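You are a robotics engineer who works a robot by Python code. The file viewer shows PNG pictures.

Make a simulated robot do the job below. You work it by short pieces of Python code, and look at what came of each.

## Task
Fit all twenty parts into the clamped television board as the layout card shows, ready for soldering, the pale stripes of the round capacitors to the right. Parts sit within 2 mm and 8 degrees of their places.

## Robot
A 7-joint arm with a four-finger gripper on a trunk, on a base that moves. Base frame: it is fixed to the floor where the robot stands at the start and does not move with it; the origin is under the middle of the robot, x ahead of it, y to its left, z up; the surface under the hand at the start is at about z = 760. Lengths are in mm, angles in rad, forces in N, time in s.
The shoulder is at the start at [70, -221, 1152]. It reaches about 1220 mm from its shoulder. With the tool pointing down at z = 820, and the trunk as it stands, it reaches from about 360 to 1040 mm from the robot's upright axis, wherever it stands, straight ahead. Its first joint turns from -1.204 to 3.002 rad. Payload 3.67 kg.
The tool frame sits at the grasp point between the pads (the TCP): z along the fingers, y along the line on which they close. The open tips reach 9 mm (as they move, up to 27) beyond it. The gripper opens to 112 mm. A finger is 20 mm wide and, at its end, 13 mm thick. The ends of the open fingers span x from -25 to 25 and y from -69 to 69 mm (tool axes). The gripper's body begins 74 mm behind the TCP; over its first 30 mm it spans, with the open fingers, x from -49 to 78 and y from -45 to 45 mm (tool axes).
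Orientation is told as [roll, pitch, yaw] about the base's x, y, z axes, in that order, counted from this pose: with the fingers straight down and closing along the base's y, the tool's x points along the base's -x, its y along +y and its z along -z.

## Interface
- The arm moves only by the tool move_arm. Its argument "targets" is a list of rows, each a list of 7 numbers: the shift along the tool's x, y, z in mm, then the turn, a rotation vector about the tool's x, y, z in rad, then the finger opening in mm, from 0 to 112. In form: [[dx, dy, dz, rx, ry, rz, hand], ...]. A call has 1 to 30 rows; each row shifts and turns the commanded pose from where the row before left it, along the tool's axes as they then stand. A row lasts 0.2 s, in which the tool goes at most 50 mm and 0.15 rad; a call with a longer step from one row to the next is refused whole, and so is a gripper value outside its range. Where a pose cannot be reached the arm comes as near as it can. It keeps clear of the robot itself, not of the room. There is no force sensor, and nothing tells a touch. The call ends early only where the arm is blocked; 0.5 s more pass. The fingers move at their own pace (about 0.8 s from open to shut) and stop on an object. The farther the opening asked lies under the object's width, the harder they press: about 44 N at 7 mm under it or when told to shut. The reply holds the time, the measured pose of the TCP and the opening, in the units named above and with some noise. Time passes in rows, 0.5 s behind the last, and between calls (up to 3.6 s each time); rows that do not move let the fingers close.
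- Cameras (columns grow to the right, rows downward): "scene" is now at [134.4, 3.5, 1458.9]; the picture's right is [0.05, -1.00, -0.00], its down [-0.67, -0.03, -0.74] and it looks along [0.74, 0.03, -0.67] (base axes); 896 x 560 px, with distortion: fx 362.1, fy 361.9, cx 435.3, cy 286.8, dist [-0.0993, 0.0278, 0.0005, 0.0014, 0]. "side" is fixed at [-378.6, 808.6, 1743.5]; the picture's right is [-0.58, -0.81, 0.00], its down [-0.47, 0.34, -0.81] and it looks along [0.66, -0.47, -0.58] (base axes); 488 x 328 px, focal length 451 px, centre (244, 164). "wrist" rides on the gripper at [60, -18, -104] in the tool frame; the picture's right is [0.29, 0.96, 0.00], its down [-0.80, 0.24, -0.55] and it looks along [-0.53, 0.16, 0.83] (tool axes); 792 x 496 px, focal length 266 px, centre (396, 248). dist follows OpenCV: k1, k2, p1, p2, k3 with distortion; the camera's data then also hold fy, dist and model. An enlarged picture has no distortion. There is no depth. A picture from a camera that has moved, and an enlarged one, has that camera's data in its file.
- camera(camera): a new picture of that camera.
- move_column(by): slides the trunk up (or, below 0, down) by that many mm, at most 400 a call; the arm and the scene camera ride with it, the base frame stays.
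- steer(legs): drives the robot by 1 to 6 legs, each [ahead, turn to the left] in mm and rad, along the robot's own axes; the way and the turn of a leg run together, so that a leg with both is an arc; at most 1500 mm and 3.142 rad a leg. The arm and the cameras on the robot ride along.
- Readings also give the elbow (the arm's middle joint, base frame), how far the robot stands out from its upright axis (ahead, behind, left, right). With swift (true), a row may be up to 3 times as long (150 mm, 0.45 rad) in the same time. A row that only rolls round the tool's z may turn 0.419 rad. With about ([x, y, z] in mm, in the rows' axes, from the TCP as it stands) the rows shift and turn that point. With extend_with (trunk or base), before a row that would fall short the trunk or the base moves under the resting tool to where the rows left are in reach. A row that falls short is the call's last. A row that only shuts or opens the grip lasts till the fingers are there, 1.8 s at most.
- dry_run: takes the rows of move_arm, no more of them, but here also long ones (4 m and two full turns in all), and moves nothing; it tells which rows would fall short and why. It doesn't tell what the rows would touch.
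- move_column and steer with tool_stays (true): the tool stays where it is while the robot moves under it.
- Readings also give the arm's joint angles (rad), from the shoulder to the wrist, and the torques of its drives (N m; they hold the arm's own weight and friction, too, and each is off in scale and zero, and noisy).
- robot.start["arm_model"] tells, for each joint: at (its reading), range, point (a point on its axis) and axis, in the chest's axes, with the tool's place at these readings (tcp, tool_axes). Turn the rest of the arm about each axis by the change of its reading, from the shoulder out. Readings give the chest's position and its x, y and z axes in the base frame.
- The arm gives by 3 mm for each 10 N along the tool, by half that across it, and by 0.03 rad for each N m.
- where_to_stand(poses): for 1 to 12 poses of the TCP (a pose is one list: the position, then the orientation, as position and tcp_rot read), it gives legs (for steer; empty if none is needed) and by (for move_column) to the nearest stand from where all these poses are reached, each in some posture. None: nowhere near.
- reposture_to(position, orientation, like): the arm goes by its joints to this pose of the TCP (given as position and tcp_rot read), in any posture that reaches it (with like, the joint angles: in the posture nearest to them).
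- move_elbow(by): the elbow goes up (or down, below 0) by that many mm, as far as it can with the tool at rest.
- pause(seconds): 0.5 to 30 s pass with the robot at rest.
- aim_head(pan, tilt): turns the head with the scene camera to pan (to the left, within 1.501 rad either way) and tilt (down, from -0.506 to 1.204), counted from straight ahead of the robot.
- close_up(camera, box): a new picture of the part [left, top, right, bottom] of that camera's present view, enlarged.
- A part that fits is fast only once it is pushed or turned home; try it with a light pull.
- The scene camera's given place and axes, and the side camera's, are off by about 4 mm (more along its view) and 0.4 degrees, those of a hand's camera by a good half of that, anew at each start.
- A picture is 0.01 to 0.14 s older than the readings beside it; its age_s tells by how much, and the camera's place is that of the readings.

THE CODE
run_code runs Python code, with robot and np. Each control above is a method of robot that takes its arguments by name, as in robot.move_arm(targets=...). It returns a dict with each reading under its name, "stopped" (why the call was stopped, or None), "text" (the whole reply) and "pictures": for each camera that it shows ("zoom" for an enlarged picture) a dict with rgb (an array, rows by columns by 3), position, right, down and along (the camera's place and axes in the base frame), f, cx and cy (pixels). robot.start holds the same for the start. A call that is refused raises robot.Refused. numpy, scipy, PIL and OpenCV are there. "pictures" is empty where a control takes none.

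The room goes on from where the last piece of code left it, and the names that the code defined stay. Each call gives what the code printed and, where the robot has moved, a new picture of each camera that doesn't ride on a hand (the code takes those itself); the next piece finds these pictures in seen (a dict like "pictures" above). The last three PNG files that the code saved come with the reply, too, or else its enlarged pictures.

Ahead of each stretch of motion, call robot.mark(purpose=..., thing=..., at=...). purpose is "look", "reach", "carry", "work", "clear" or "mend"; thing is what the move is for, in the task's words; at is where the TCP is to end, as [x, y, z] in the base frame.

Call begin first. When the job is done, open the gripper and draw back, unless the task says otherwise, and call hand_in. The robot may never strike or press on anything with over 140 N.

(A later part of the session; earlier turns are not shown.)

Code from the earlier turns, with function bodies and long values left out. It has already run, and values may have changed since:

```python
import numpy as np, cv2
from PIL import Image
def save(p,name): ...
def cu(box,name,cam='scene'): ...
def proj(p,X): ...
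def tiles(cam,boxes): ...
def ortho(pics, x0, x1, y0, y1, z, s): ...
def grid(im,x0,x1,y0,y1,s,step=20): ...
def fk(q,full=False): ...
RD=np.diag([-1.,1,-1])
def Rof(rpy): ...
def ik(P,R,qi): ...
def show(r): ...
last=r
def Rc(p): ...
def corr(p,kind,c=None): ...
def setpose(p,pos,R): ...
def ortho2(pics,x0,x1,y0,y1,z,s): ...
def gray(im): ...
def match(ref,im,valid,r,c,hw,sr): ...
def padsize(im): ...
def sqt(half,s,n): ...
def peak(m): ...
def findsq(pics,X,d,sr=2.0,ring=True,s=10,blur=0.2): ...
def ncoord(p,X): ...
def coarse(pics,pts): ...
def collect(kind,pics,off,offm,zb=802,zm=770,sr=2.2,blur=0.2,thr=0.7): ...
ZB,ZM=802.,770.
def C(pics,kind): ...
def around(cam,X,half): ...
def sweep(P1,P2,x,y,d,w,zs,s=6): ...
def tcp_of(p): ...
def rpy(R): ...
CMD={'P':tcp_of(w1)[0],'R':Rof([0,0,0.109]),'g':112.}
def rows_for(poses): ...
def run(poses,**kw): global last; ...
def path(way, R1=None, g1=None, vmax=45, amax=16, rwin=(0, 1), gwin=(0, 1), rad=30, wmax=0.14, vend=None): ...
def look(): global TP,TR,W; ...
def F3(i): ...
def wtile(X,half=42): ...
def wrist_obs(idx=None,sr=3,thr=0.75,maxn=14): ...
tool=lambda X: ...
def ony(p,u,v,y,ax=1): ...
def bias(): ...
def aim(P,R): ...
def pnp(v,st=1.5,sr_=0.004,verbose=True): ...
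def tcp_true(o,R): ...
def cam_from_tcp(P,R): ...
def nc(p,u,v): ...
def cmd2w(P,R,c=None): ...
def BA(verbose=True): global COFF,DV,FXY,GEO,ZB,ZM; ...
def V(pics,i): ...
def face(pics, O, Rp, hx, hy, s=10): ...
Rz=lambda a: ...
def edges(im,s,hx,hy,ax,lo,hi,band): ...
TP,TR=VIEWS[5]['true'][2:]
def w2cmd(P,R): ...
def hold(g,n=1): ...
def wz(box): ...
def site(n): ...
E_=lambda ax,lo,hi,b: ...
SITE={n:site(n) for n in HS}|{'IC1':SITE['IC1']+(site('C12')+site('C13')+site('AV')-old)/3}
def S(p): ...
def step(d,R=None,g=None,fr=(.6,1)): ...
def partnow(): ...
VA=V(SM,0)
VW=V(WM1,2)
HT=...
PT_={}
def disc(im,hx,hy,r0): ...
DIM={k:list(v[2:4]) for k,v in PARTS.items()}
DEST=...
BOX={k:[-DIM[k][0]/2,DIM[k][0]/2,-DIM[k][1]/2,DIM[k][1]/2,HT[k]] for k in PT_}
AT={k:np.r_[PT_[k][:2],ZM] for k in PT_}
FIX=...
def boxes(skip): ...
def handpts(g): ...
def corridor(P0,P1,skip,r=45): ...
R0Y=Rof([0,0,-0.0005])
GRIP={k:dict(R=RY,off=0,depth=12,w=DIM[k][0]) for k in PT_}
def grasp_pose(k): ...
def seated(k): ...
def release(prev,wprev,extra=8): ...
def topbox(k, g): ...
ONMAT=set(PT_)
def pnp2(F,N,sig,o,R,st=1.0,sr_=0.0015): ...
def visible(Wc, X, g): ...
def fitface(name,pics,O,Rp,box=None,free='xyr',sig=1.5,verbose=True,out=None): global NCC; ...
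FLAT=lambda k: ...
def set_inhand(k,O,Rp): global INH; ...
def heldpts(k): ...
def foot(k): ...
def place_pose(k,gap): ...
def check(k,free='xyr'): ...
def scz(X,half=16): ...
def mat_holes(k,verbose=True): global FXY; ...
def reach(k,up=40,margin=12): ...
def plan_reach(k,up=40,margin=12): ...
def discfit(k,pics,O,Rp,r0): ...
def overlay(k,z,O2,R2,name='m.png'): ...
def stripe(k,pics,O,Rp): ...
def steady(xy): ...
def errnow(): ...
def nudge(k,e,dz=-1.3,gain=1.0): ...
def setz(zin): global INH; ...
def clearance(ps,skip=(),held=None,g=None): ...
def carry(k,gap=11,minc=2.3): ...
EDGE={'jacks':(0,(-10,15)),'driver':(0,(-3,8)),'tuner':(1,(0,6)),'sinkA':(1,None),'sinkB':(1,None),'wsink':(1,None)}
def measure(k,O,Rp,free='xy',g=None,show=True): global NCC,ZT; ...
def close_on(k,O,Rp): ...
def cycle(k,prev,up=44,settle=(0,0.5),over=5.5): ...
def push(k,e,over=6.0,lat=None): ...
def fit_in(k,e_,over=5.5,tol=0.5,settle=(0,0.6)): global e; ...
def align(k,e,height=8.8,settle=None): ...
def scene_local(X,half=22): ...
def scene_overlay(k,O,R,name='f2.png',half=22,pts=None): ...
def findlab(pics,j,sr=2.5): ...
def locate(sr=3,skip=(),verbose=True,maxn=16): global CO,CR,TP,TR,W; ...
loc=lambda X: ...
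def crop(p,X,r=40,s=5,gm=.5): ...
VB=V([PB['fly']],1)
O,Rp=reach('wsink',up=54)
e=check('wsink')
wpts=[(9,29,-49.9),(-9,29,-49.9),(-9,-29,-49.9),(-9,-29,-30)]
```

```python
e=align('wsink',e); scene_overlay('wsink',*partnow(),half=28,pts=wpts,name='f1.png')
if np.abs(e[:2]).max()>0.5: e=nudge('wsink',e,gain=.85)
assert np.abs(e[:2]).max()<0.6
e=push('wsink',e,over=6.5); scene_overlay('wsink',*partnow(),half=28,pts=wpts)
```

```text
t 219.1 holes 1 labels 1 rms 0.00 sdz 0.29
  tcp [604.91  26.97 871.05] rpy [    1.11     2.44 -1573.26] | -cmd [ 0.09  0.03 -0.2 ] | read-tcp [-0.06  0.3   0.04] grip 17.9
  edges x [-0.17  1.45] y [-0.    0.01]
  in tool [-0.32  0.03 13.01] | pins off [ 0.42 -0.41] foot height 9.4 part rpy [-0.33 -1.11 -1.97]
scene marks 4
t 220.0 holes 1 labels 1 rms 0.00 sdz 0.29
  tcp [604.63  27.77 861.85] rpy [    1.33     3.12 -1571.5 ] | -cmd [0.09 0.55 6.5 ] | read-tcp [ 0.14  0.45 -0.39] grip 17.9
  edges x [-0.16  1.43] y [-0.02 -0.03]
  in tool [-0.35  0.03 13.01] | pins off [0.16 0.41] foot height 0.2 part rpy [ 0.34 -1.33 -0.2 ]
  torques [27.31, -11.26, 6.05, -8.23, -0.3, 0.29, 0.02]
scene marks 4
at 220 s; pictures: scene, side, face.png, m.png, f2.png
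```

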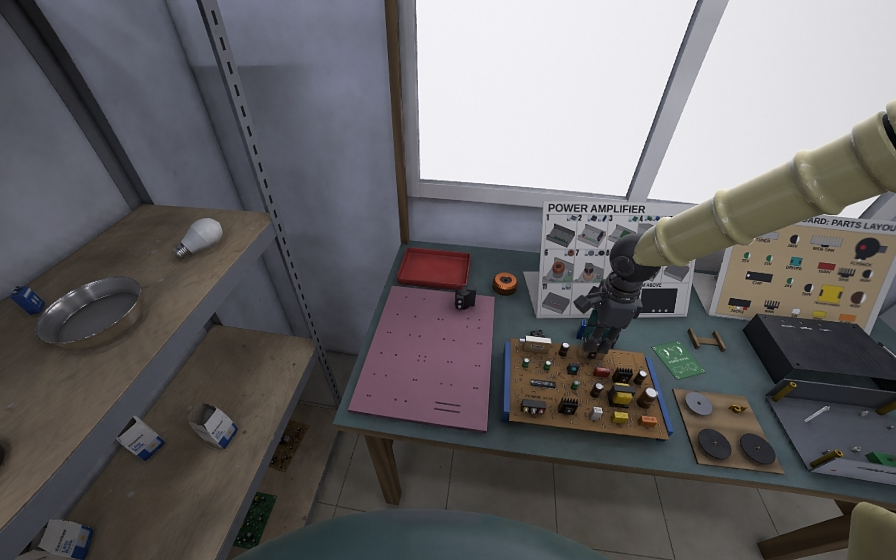

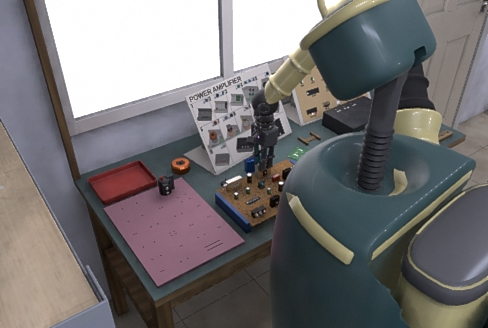

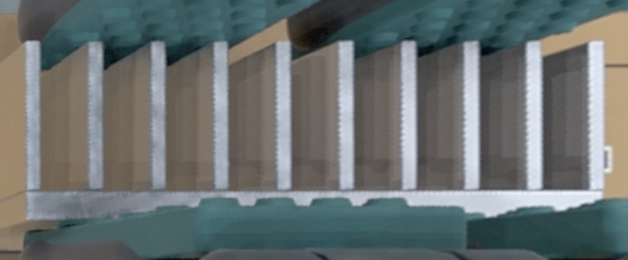

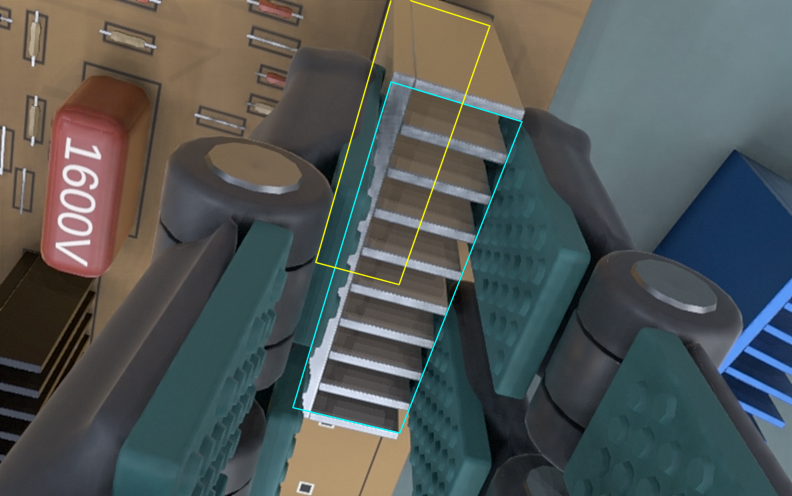

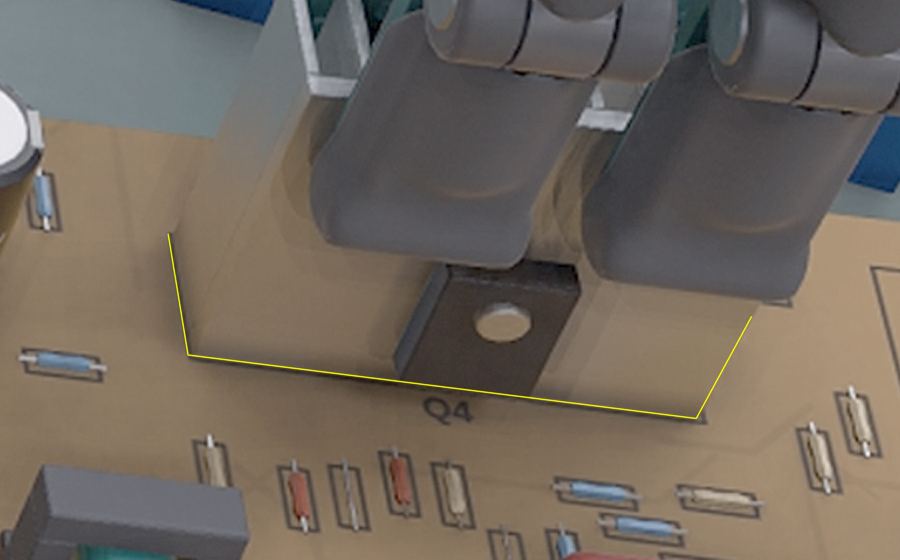

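```python
def reddisc(pics,O,Rp):
    for it in range(2):
        im,_=face(pics,O,Rp,7,7); f=im.astype(np.float32); g=cv2.GaussianBlur(f[...,0],(0,0),1.2); red=(f[...,0]-f[...,1])>25
        thr=(np.percentile(g[red],85)+np.percentile(g[red],15))/2; m=((g>thr)&red).astype(np.uint8)
        dt=cv2.distanceTransform(m,cv2.DIST_L2,5); w=np.clip(dt-dt.max()+2,0,None); r_,c_=[(w*a_).sum()/w.sum() for a_ in np.indices(w.shape)]
        O=O+Rp@np.array([7-(r_+.5)/10,7-(c_+.5)/10,0])
    return O,float(dt.max()/10),im
rs=[];ims=[]
for pics in (VA,VB,VW):
    O,r_,im=reddisc(pics,np.array([751.5,341,ZM+69]),np.eye(3)); print(O,r_); ims.append(im); d=O-pics[0]['position']; rs.append((pics[0]['position'],d/np.linalg.norm(d)))
A=sum(np.eye(3)-np.outer(d,d) for o,d in rs); RED=np.linalg.solve(A,sum((np.eye(3)-np.outer(d,d))@o for o,d in rs)); print('red',RED,RED[2]-ZM,[np.linalg.norm((np.eye(3)-np.outer(d,d))@(RED-o)).round(2) for o,d in rs])
for z in (60,61):
    for nm,pics in (('A',VA),('B',VB),('W',VW)):
        im,_=face(pics,np.array([751.7,312.5,ZM+z]),np.eye(3),11,16); im=255*(im/255.)**.6
        print(z,nm,[round(751.7+edges(im,10,11,16,0,a_-2,a_+2,(-9,-2)),2) for a_ in(6.5,-6.5)],[round(312.5+edges(im,10,11,16,1,a_-2,a_+2,(-4,4)),2) for a_ in(12,-12)])
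Image.fromarray(np.hstack(ims)).resize((1260,420)).save('f1.png')
```

```text
[750.38 340.23 839.95] 3.734729290008545
[750.33 340.68 839.95] 3.615039348602295
[750.85 339.98 839.95] 3.615039348602295
red [751.35 340.71 838.96] 68.01268602306413 [np.float64(0.05), np.float64(0.06), np.float64(0.1)]
60 A [759.39, 745.14] [324.47, 300.34]
60 B [759.66, 746.76] [324.95, 299.96]
60 W [758.74, 745.82] [324.67, 301.35]
61 A [758.39, 744.15] [323.98, 300.84]
61 B [758.57, 745.69] [324.92, 299.96]
61 W [758.28, 745.38] [324.13, 300.87]
at 220 s; pictures: f1.png
```

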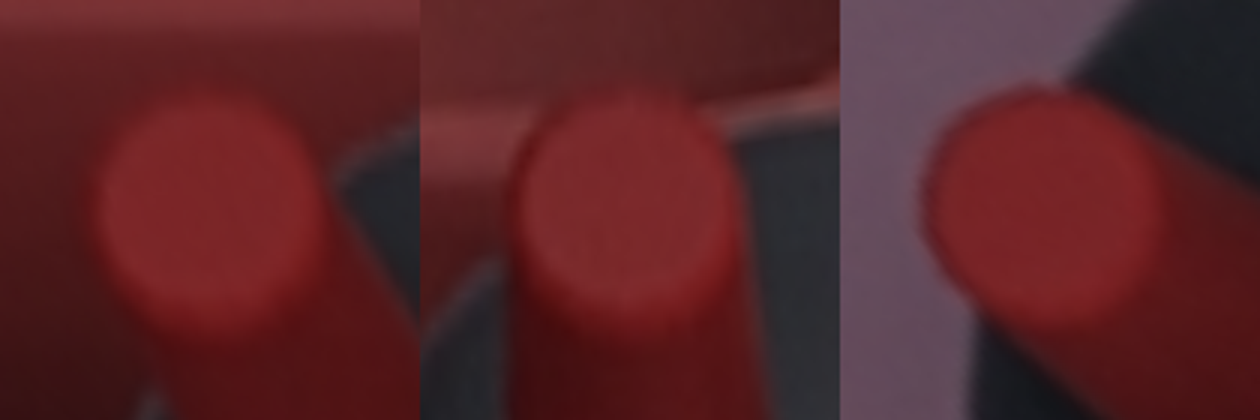

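```python
PT_['fly']=np.array([751.7,333.04,ZM+61.2]); HT['fly']=61.2; DIM['fly']=[13.2,52.8]; REDO=RED-PT_['fly']; BOX['fly']=[-31,20.5,-32.7,20.5,68]
GRIP['fly']=dict(R=R0Y,off=15.5,depth=26,w=52.8,yoff=6.15); FIX['tray']=[803,990,320,545,780]; FIX['toroid']=[790,870,170,250,795]
def grasp_pose(k):
    G=GRIP[k]; return PT_[k]-G['R']@np.array([G['off'],G.get('yoff',0),27-G['depth']]),G['R']
def fly_measure(O,Rp):
    global ZT
    u,v=proj(W,O+Rp@np.array([0,-6,0]))[0]; ZT=z=wz([u-90,v-62,u+90,v+50])
    Or,r_,_=reddisc([z],O+Rp@REDO,Rp); dr=Rp.T@(Or-O)-REDO
    Oc_=O+Rp@np.array([0,-20.5,0]); im,_=face([z],Oc_,Rp,11,16); im=255*(im/255.)**.55
    far=[edges(im,10,11,16,0,4.6,8.6,b_)-6.6 for b_ in[(-9,-5),(5,9)]]; near=[edges(im,10,11,16,0,-8.6,-4.6,b_)+6.6 for b_ in[(-9,-5),(5,9)]]
    ey=[edges(im,10,11,16,1,a_-2,a_+2,(-4,4))-a_ for a_ in(12.1,-12.2)]
    print('  red',dr[:2],'r',round(r_,2),'core far',np.round(far,2),'near',np.round(near,2),'left/right',np.round(ey,2))
    Image.fromarray(im.astype(np.uint8)).resize((960,660)).save('face.png')
    out=(255*(z['rgb']/255.)**.55).astype(np.uint8); A_=np.linspace(0,2*np.pi,61)
    for L in ([(6.6,-8.4,0),(6.6,-32.7,0),(-6.6,-32.7,0),(-6.6,-8.4,0),(6.6,-8.4,0)],[REDO+[3.7*np.cos(a_),3.7*np.sin(a_),0] for a_ in A_],[(20.3*np.cos(a_),20.3*np.sin(a_),-61.2) for a_ in A_],[(20.3*np.cos(a_),20.3*np.sin(a_),-9.5) for a_ in A_]):
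        uv=proj(z,np.array(L)@Rp.T+O)-.5; cv2.polylines(out,[(uv*16).astype(np.int32)],False,(0,255,255),1,cv2.LINE_AA,4)
    Image.fromarray(out).save('m.png'); return dr,far,near,ey
release('wsink',last['grip_width']); seated('wsink'); BIASM=np.array([-0.3,0.8,0.6])
Pg,Rg=grasp_pose('fly'); P1,R1=w2cmd(Pg,Rg); P1=P1-BIASM; P=CMD['P']; zt=max(P[2]+42,ZM+68+27+28)
ps=path([np.r_[P[:2],zt],np.r_[P1[:2],zt],P1],R1,66,rad=26,rwin=(.1,.84),gwin=(.15,.6),amax=13)
print(len(ps),clearance(ps,skip=('fly','wsink')),clearance(ps[3:],skip=('fly',)),[p[0].round(0).tolist() for p in ps[-7:]]); t=robot.dry_run(targets=rows_for(ps))['text']; assert t.startswith('every'),t
robot.mark(purpose='reach',thing='flyback',at=Pg.tolist())
run(ps); locate(); fm=fly_measure(PT_['fly'],np.eye(3)); print(TR.T@(PT_['fly']-TP)); save(W,'w.png')
```

```text
19 {'driver': 22.2, 'c1600': 24.9, 'tray': 27.6, 'c160a': 29.6} {'wsink': 0.0, 'c160a': 25.3, 'tray': 27.6, 'toroid': 31.9} [[743.0, 283.0, 903.0], [757.0, 308.0, 902.0], [766.0, 325.0, 884.0], [766.0, 326.0, 861.0], [766.0, 326.0, 845.0], [766.0, 326.0, 835.0], [766.0, 326.0, 832.0]]
t 224.9 holes 8 labels 0 rms 0.05 sdz 0.25
  tcp [768.1  326.89 833.19] rpy [ 2.8  -1.7   1.45] | -cmd [0.6  0.81 0.64] | read-tcp [-0.19 -0.58  0.06] grip 65.5
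  red [-0.23  0.12] r 3.64 core far [-0.12 -0.16] near [ 0.26 -0.13] left/right [-0.13 -0.1 ]
[16.39  6.17  1.03]
at 225 s; pictures: scene, side, face.png, m.png, w.png
```

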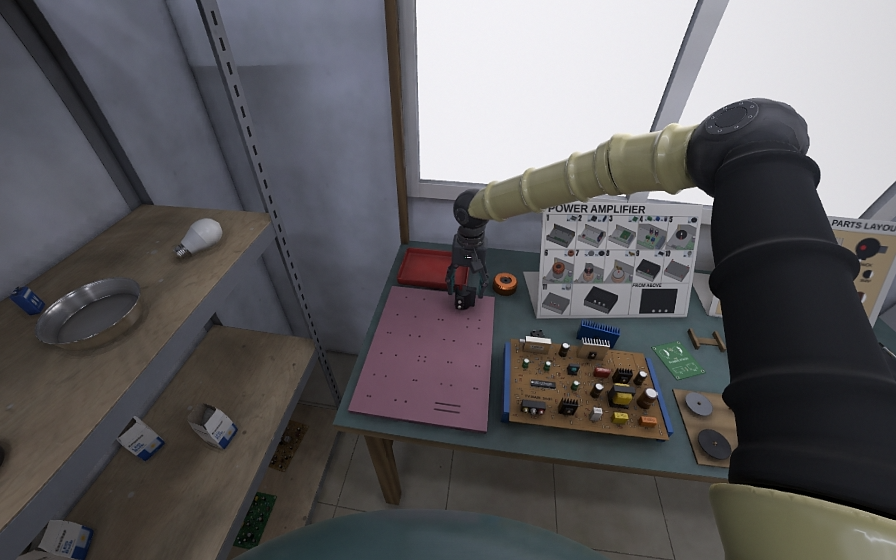

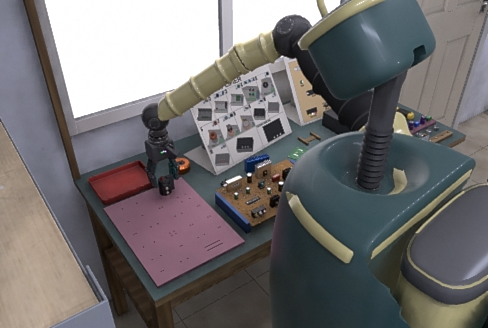

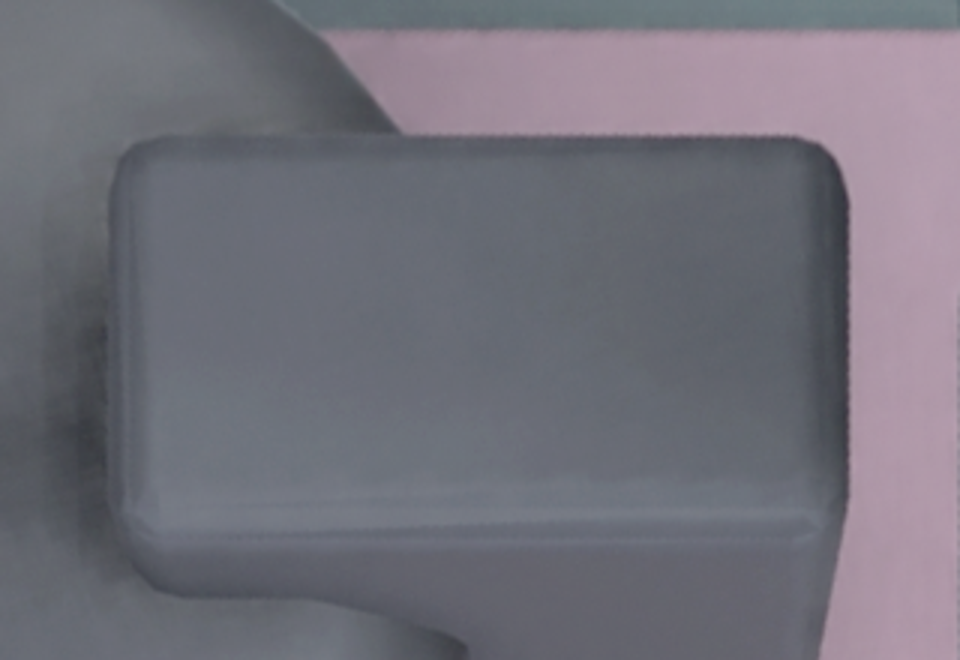

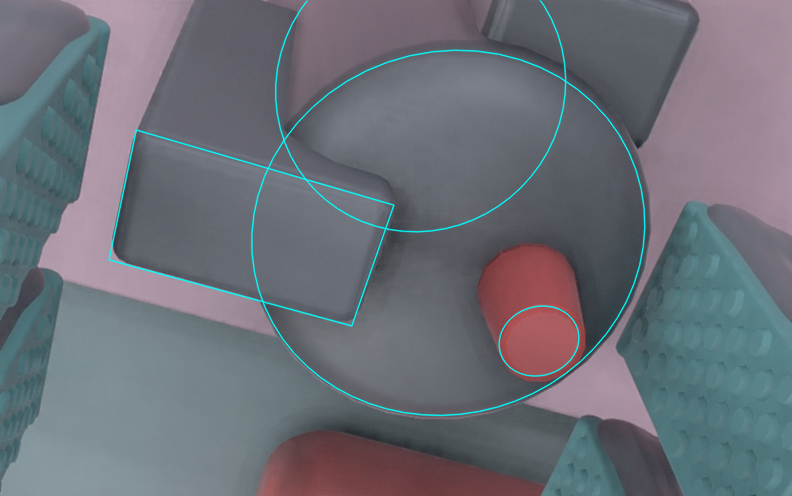

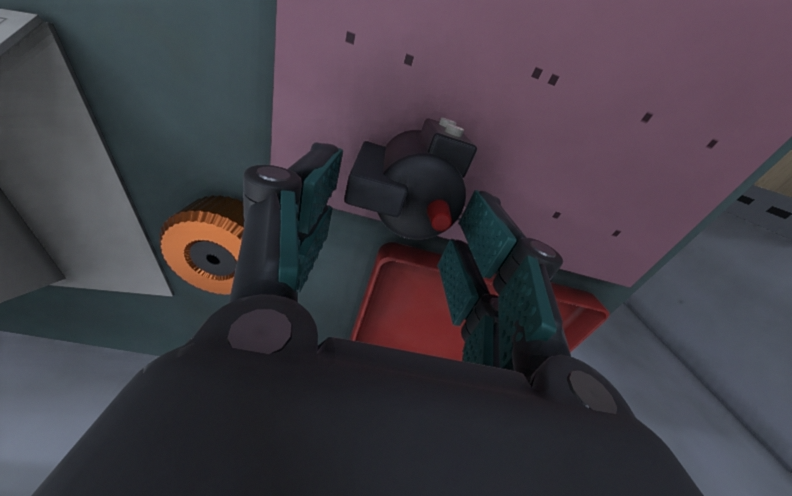

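```python
run(hold(44)); locate(); fm=fly_measure(PT_['fly'],np.eye(3)); print(TR.T@(PT_['fly']-TP))
```

```text
t 225.4 holes 8 labels 0 rms 0.05 sdz 0.25
  tcp [768.05 326.86 833.46] rpy [ 4.05 -1.95  1.36] | -cmd [0.55 0.77 0.91] | read-tcp [-0.21 -0.54  0.02] grip 54.2
  red [-0.32  0.02] r 3.64 core far [-0.16 -0.16] near [-0.44 -0.11] left/right [-0.21 -0.61]
[16.34  6.2   1.3 ]
at 225 s; pictures: scene, side, face.png, m.png
```

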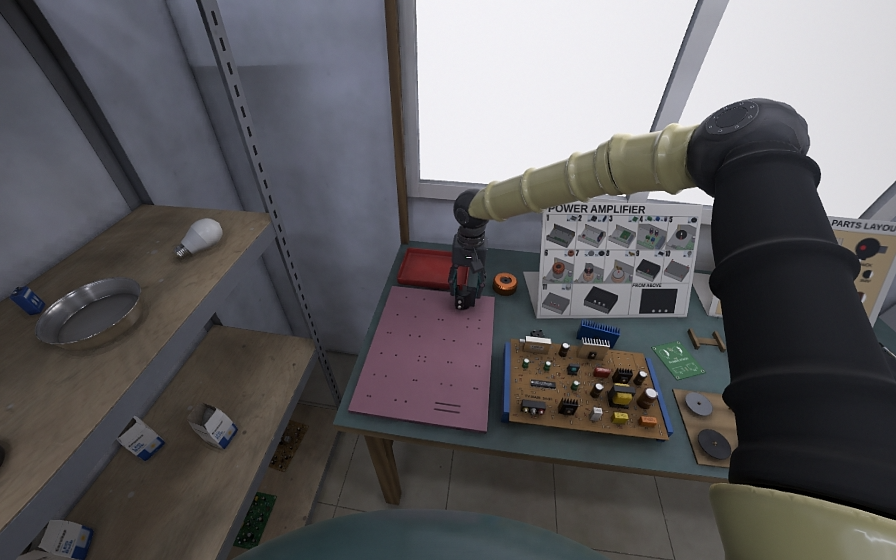

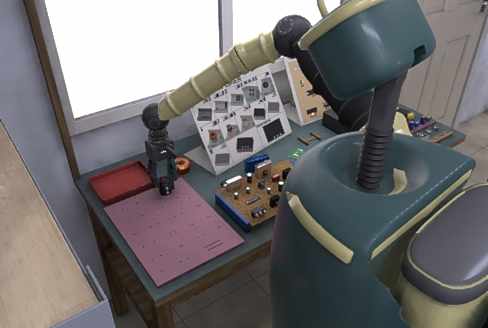

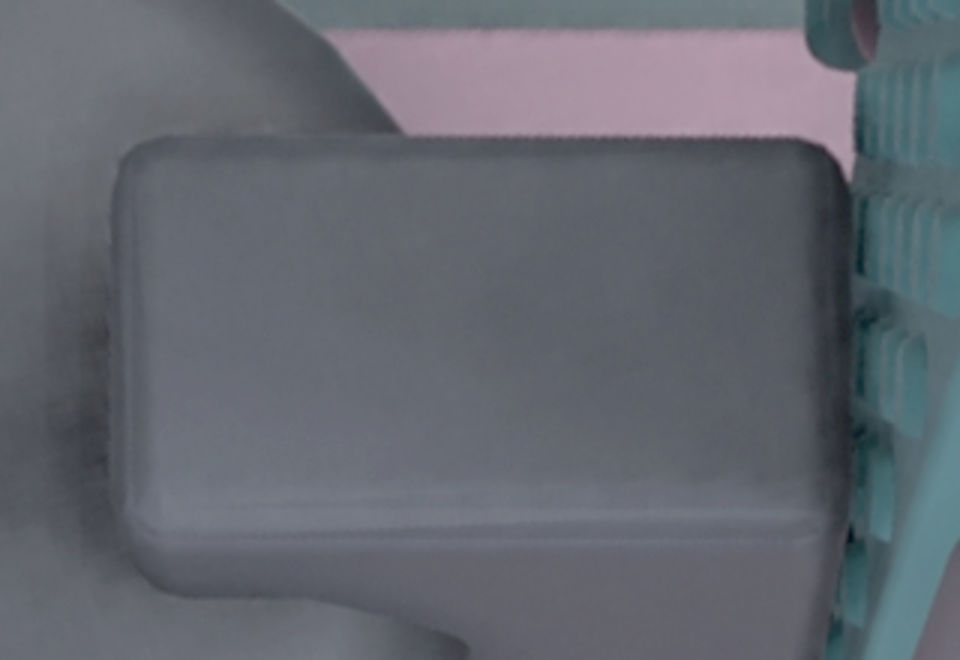

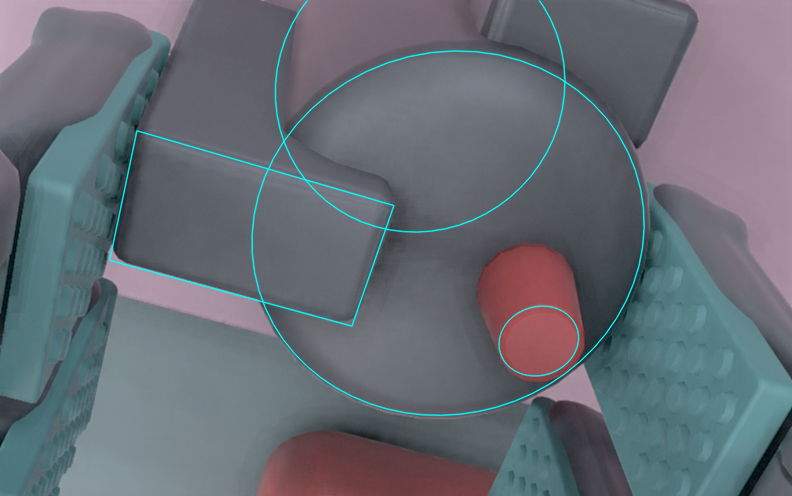

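```python
INH=(TR.T@(PT_['fly']+[-.1,-.1,0]-TP),TR.T.copy()); ONMAT.discard('fly'); AT.pop('fly')
Pt=SITE['T4']+[0,0,HT['fly']+12]; Rt=Rof([0,0,0.0008]); Pt=Pt-Rt@INH[0]; P1,R1=w2cmd(Pt,Rt); P1=P1-np.array([0,0,-.3]); P=CMD['P']
zt=max(corridor(P,P1,('fly',),r=55)+INH[0][2]+HT['fly']+7+14,P[2]+42)
ps=path([np.r_[P[:2],zt],np.r_[P1[:2],zt],P1],R1,rad=26,amax=12)
cl=clearance(ps,skip=('fly',),held=heldpts('fly'),g=54); print(len(ps),zt,cl); assert min(cl.values())>3
t=robot.dry_run(targets=rows_for(ps))['text']; assert t.startswith('every'),t
robot.mark(purpose='carry',thing='flyback',at=(Pt-[0,0,12]).tolist())
run(ps); locate(); fm=fly_measure(*partnow()); print('pins off',foot('fly')-SITE['T4'],rpy(partnow()[1]@RD)*1000); mat_holes('fly')
rim=[(20.6*np.cos(a_),20.6*np.sin(a_),-61.2) for a_ in np.linspace(0,2*np.pi,49)]
scene_overlay('fly',*partnow(),half=28,pts=rim); save(W,'w.png'); print(last['joint angles'],last['elbow'])
```

```text
17 932.1408089900066 {'c160b': 13.2, 'wsink': 14.7, 'sinkB': 15.4, 'clampR': 17.0}
t 229.3 holes 0 labels 6 rms 0.01 sdz 0.29
  tcp [617.51 -57.31 872.35] rpy [ 4.13 -0.93  1.69] | -cmd [ 1.48 -0.22 -1.19] | read-tcp [-0.29  0.37 -0.04] grip 54.2
  red [0.07 0.26] r 3.73 core far [-0.03 -0.02] near [ 0.67 -0.02] left/right [ 0.39 -0.57]
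pins off [ 1.41 -0.22  7.12] [0.07 1.02 0.33]
  mat holes vs assumed [[-0.01, -0.21], [-0.01, -0.1], [-0.09, -0.22], [-0.08, -0.11]] scene shift [-1.2  0.8]
scene marks 1
[2.36, 1.012, 0.426, 1.998, -1.358, -1.028, 0.803] [303.5, -333.2, 1334.3]
at 229 s; pictures: scene, side, m.png, f2.png, w.png
```

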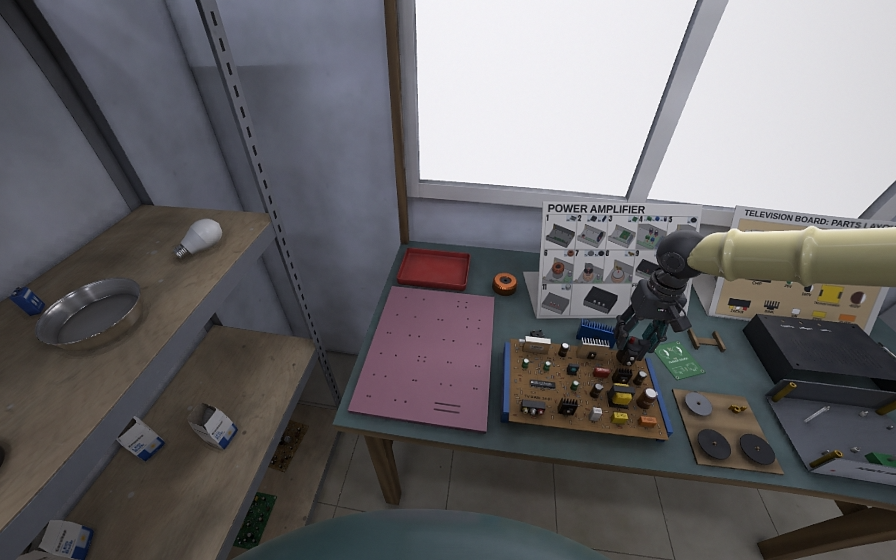

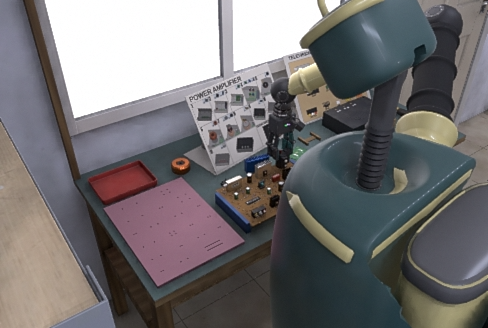

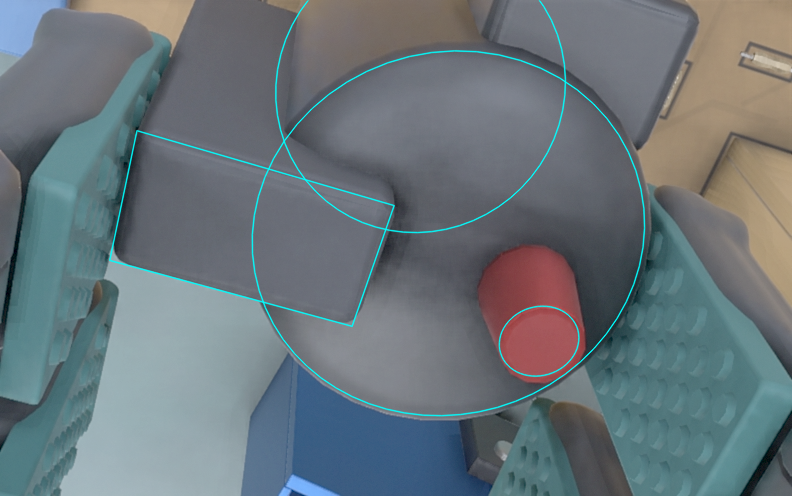

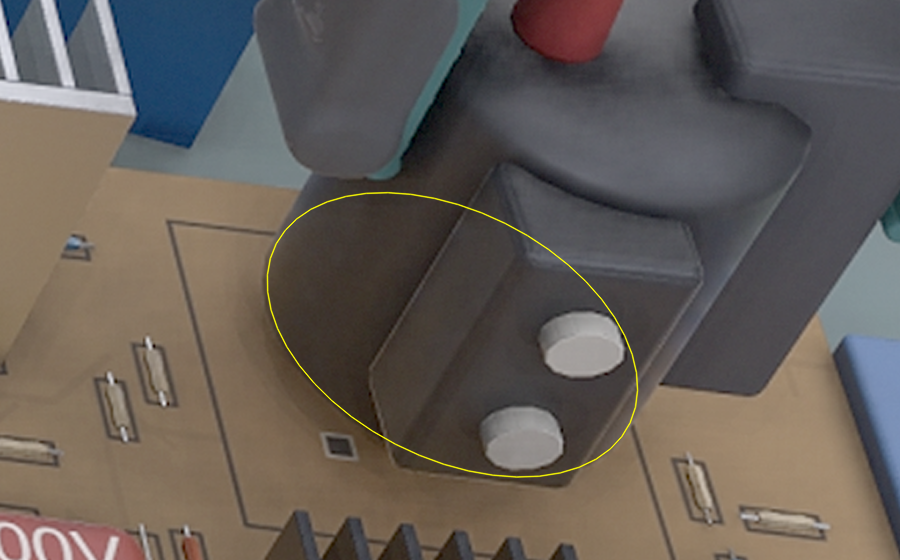

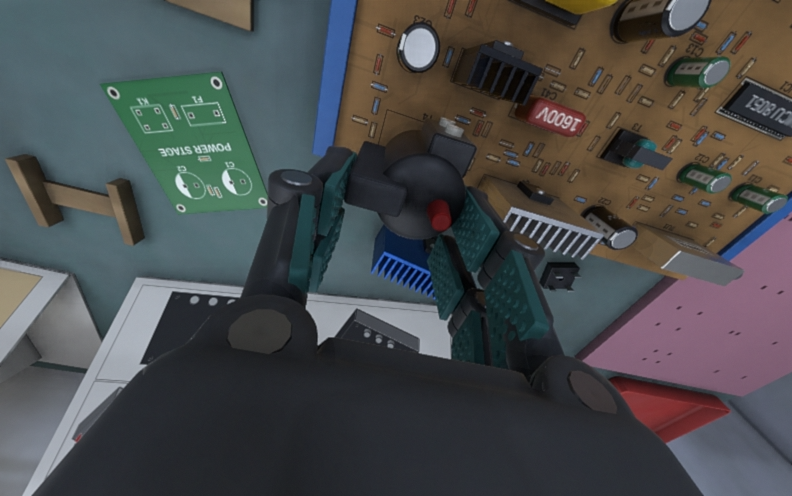

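```python
_m2=measure
def measure(k,O,Rp,free='xy',g=None,show=True):
    global NCC
    if k!='fly': return _m2(k,O,Rp,free,g,show)
    dr,far,near,ey=fly_measure(O,Rp); NCC=1.
    return O+Rp[:,0]*(np.mean(far)+.05),Rp
def check(k,free='xyr'):
    global INH
    O,Rp=measure(k,*partnow(),free=free,g=last['grip_width'])
    if k=='fly': INH=(TR.T@(O-TP),INH[1])
    else: set_inhand(k,O,Rp)
    e=foot(k)-SITE[DEST[k]]; print('  in tool',INH[0],'| pins off',e[:2],'foot height',round(e[2]+4,2),'part rpy',rpy(partnow()[1]@RD)*1000); return e
e=check('fly'); e=align('fly',e)
if np.abs(e[:2]).max()>0.5: e=nudge('fly',e,gain=.8,dz=-1.0)
scene_overlay('fly',*partnow(),half=28,pts=rim)
```

```text
red [0.07 0.26] r 3.73 core far [-0.03 -0.02] near [ 0.66 -0.03] left/right [ 0.39 -0.57]
  in tool [16.42  6.1   1.3 ] | pins off [ 1.43 -0.22] foot height 11.12 part rpy [0.07 1.02 0.33]
t 229.8 holes 0 labels 6 rms 0.01 sdz 0.29
  tcp [616.48 -57.93 870.74] rpy [ 3.81 -0.93  1.69] | -cmd [ 1.24 -0.53 -0.48] | read-tcp [-0.25  1.25  0.02] grip 54.2
  red [0.04 0.23] r 3.73 core far [-0.06 -0.03] near [-0.34 -0.11] left/right [ 0.39 -0.58]
  in tool [16.41  6.1   1.3 ] | pins off [ 0.41 -0.86] foot height 9.51 part rpy [-0.24  1.02  0.33]
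t 230.3 holes 0 labels 6 rms 0.02 sdz 0.29
  tcp [615.72 -57.83 869.49] rpy [ 3.81 -1.01  1.94] | -cmd [ 0.8  -1.12 -0.73] | read-tcp [ 0.49 -0.07  0.16] grip 54.2
  red [0.03 0.25] r 3.73 core far [-0.07 -0.04] near [ 0.66 -0.24] left/right [ 0.38 -0.59]
  in tool [16.42  6.1   1.3 ] | pins off [-0.36 -0.76] foot height 8.26 part rpy [-0.25  0.94  0.58]
scene marks 0
at 230 s; pictures: scene, side, face.png, m.png, f2.png
```

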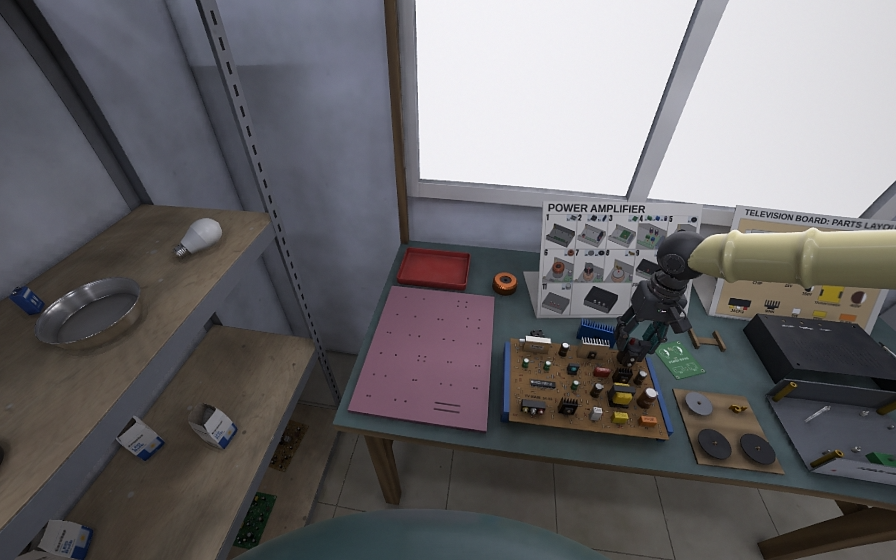

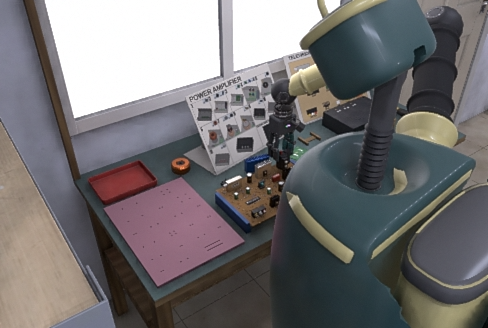

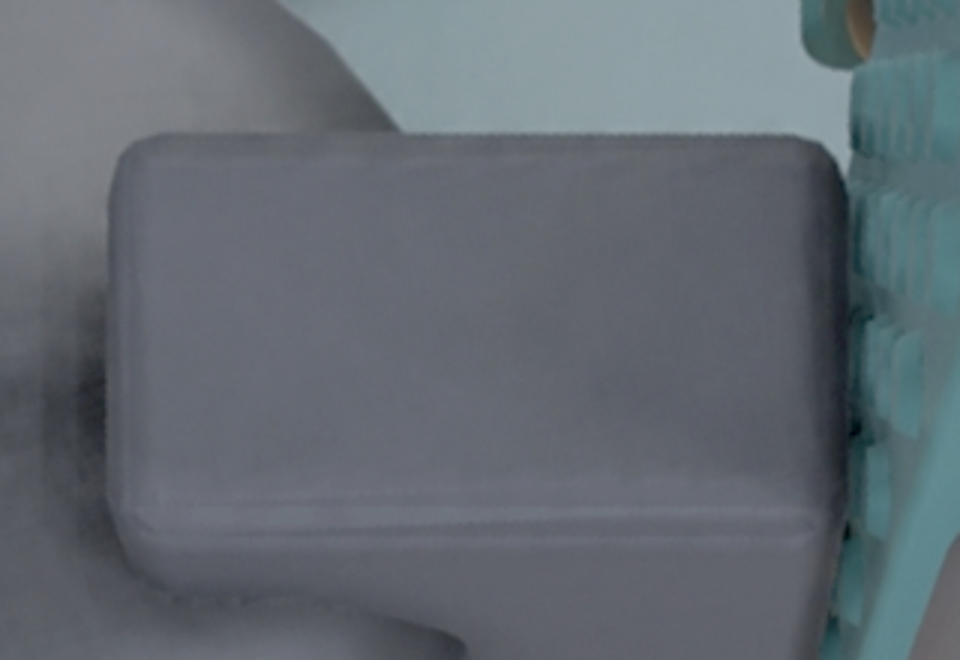

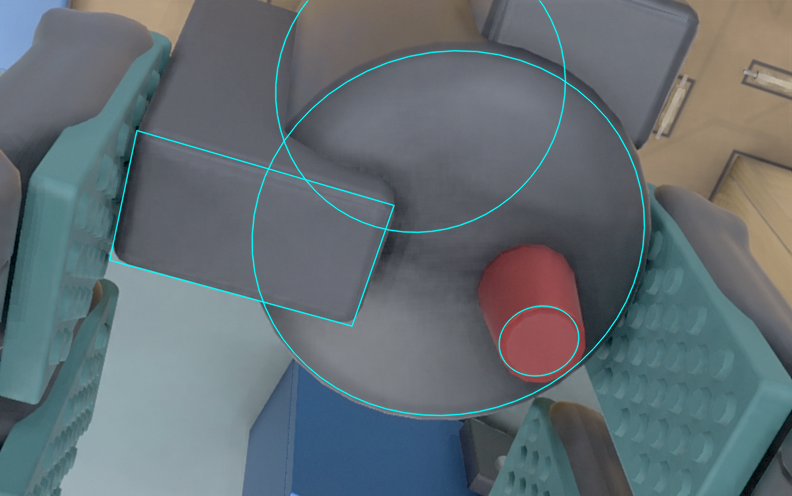

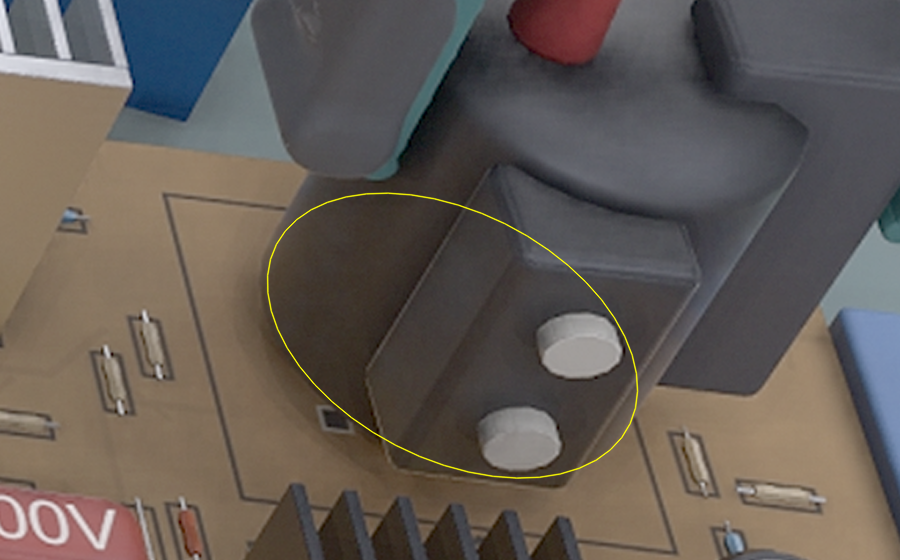

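```python
run(step([0.2,0.45,-1.0],fr=(1,))); locate(); e=check('fly')
assert np.abs(e[:2]).max()<0.6
e=push('fly',e,over=7); scene_overlay('fly',*partnow(),half=28,pts=rim)
```

```text
t 231.0 holes 0 labels 6 rms 0.02 sdz 0.29
  tcp [615.97 -57.05 868.74] rpy [ 3.86 -0.49  1.84] | -cmd [ 0.84 -0.79 -0.47] | read-tcp [ 0.77 -0.37 -0.09] grip 54.2
  red [0.04 0.23] r 3.73 core far [-0.06 -0.03] near [0.66 0.76] left/right [ 0.39 -0.58]
  in tool [16.41  6.1   1.3 ] | pins off [-0.14  0.02] foot height 7.52 part rpy [-0.2   1.47  0.48]
t 232.2 holes 0 labels 6 rms 0.01 sdz 0.28
  tcp [616.15 -56.85 861.11] rpy [0.84 3.01 2.73] | -cmd [ 0.91 -0.56  6.41] | read-tcp [-0.05  0.02 -0.1 ] grip 54.2
  red [0.01 0.2 ] r 3.73 core far [-0.11 -0.1 ] near [ 0.29 -0.14] left/right [ 0.34 -0.57]
  in tool [16.47  6.1   1.3 ] | pins off [-0.25  0.01] foot height -0.07 part rpy [-3.22  4.96  1.37]
  torques [23.5, -17.99, 13.28, -2.65, 0.71, 0.92, -0.06]
scene marks 0
at 232 s; pictures: scene, side, face.png, m.png, f2.png
```

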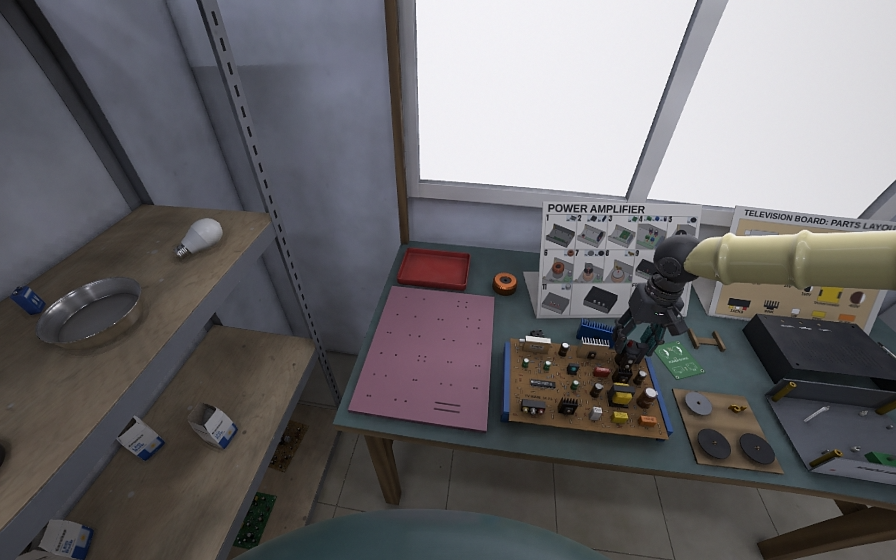

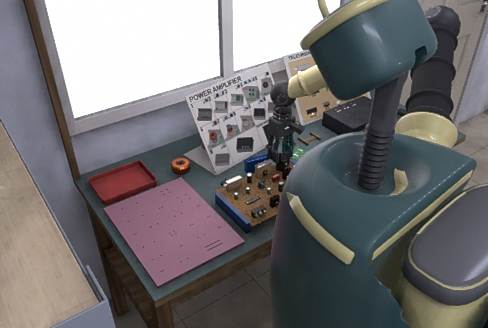

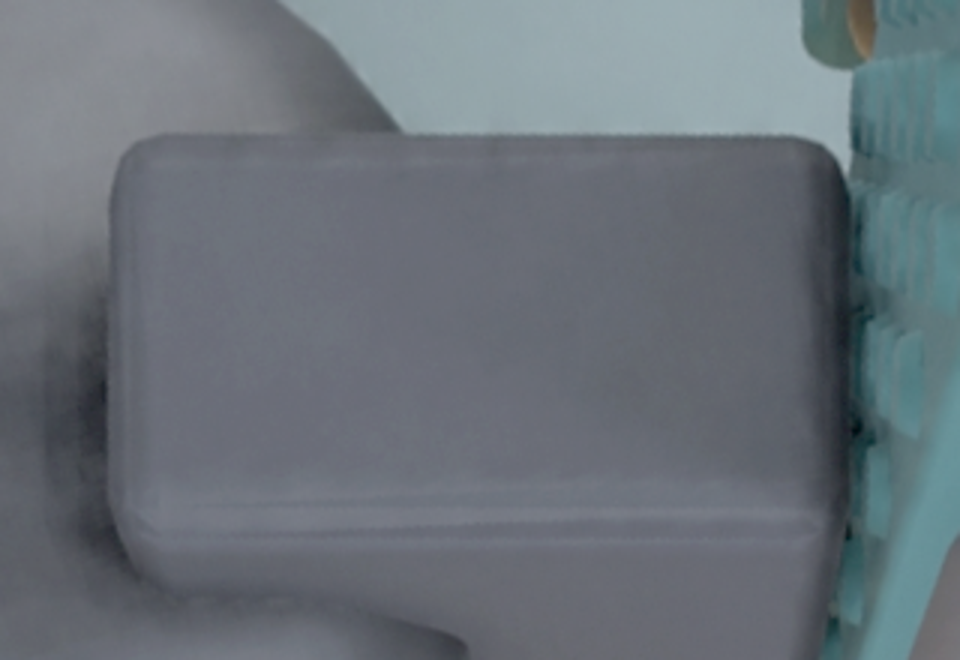

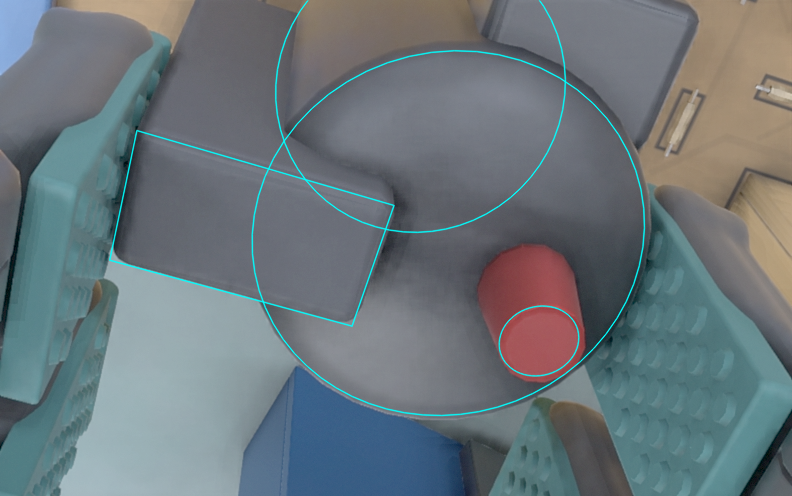

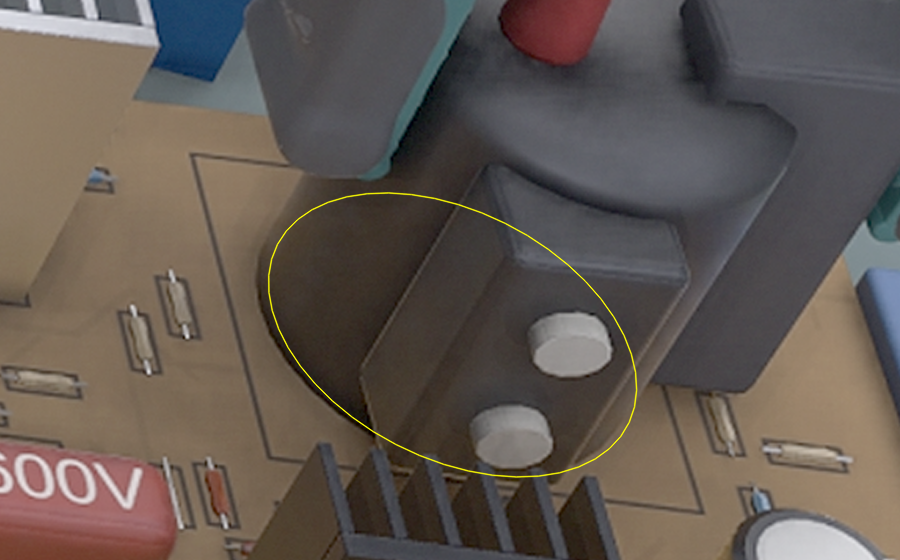

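```python
release('fly', last['grip_width']); seated('fly')
print(last['position'], last['grip_width'], last['stopped'])
goal=CMD['P']+[0,0,170]
robot.mark(purpose='clear',thing='flyback transformer',at=goal.tolist())
r=run(path([goal],None,112,gwin=(.4,.9)))
print(r['position'], r['grip_width'], r['stopped'])
p=robot.camera(camera='wrist')['pictures']['wrist']
from PIL import Image
Image.fromarray(p['rgb']).resize((1584,992),Image.LANCZOS).save('w_final.png')
cu([500,325,680,445],'s_final')
```

```text
[618.3, -56.7, 860.9] 61.7 None
[616.3, -56.8, 1031.6] 112.4 None
Traceback (most recent call last):
  File "code106", line 10, in <module>
    cu([500,325,680,445],'s_final')
    ~~^^^^^^^^^^^^^^^^^^^^^^^^^^^^^
  File "code2", line 3, in cu
    r=robot.close_up(camera=cam,box=box); p=r['pictures']['zoom']; save(p,name); return p
                                                                   ~~~~^^^^^^^^
  File "code1", line 8, in save
    Image.fromarray(p['rgb']).save(name)
    ~~~~~~~~~~~~~~~~~~~~~~~~~~~~~~^^^^^^
ValueError: unknown file extension:
at 235 s; pictures: scene, side, w_final.png
```

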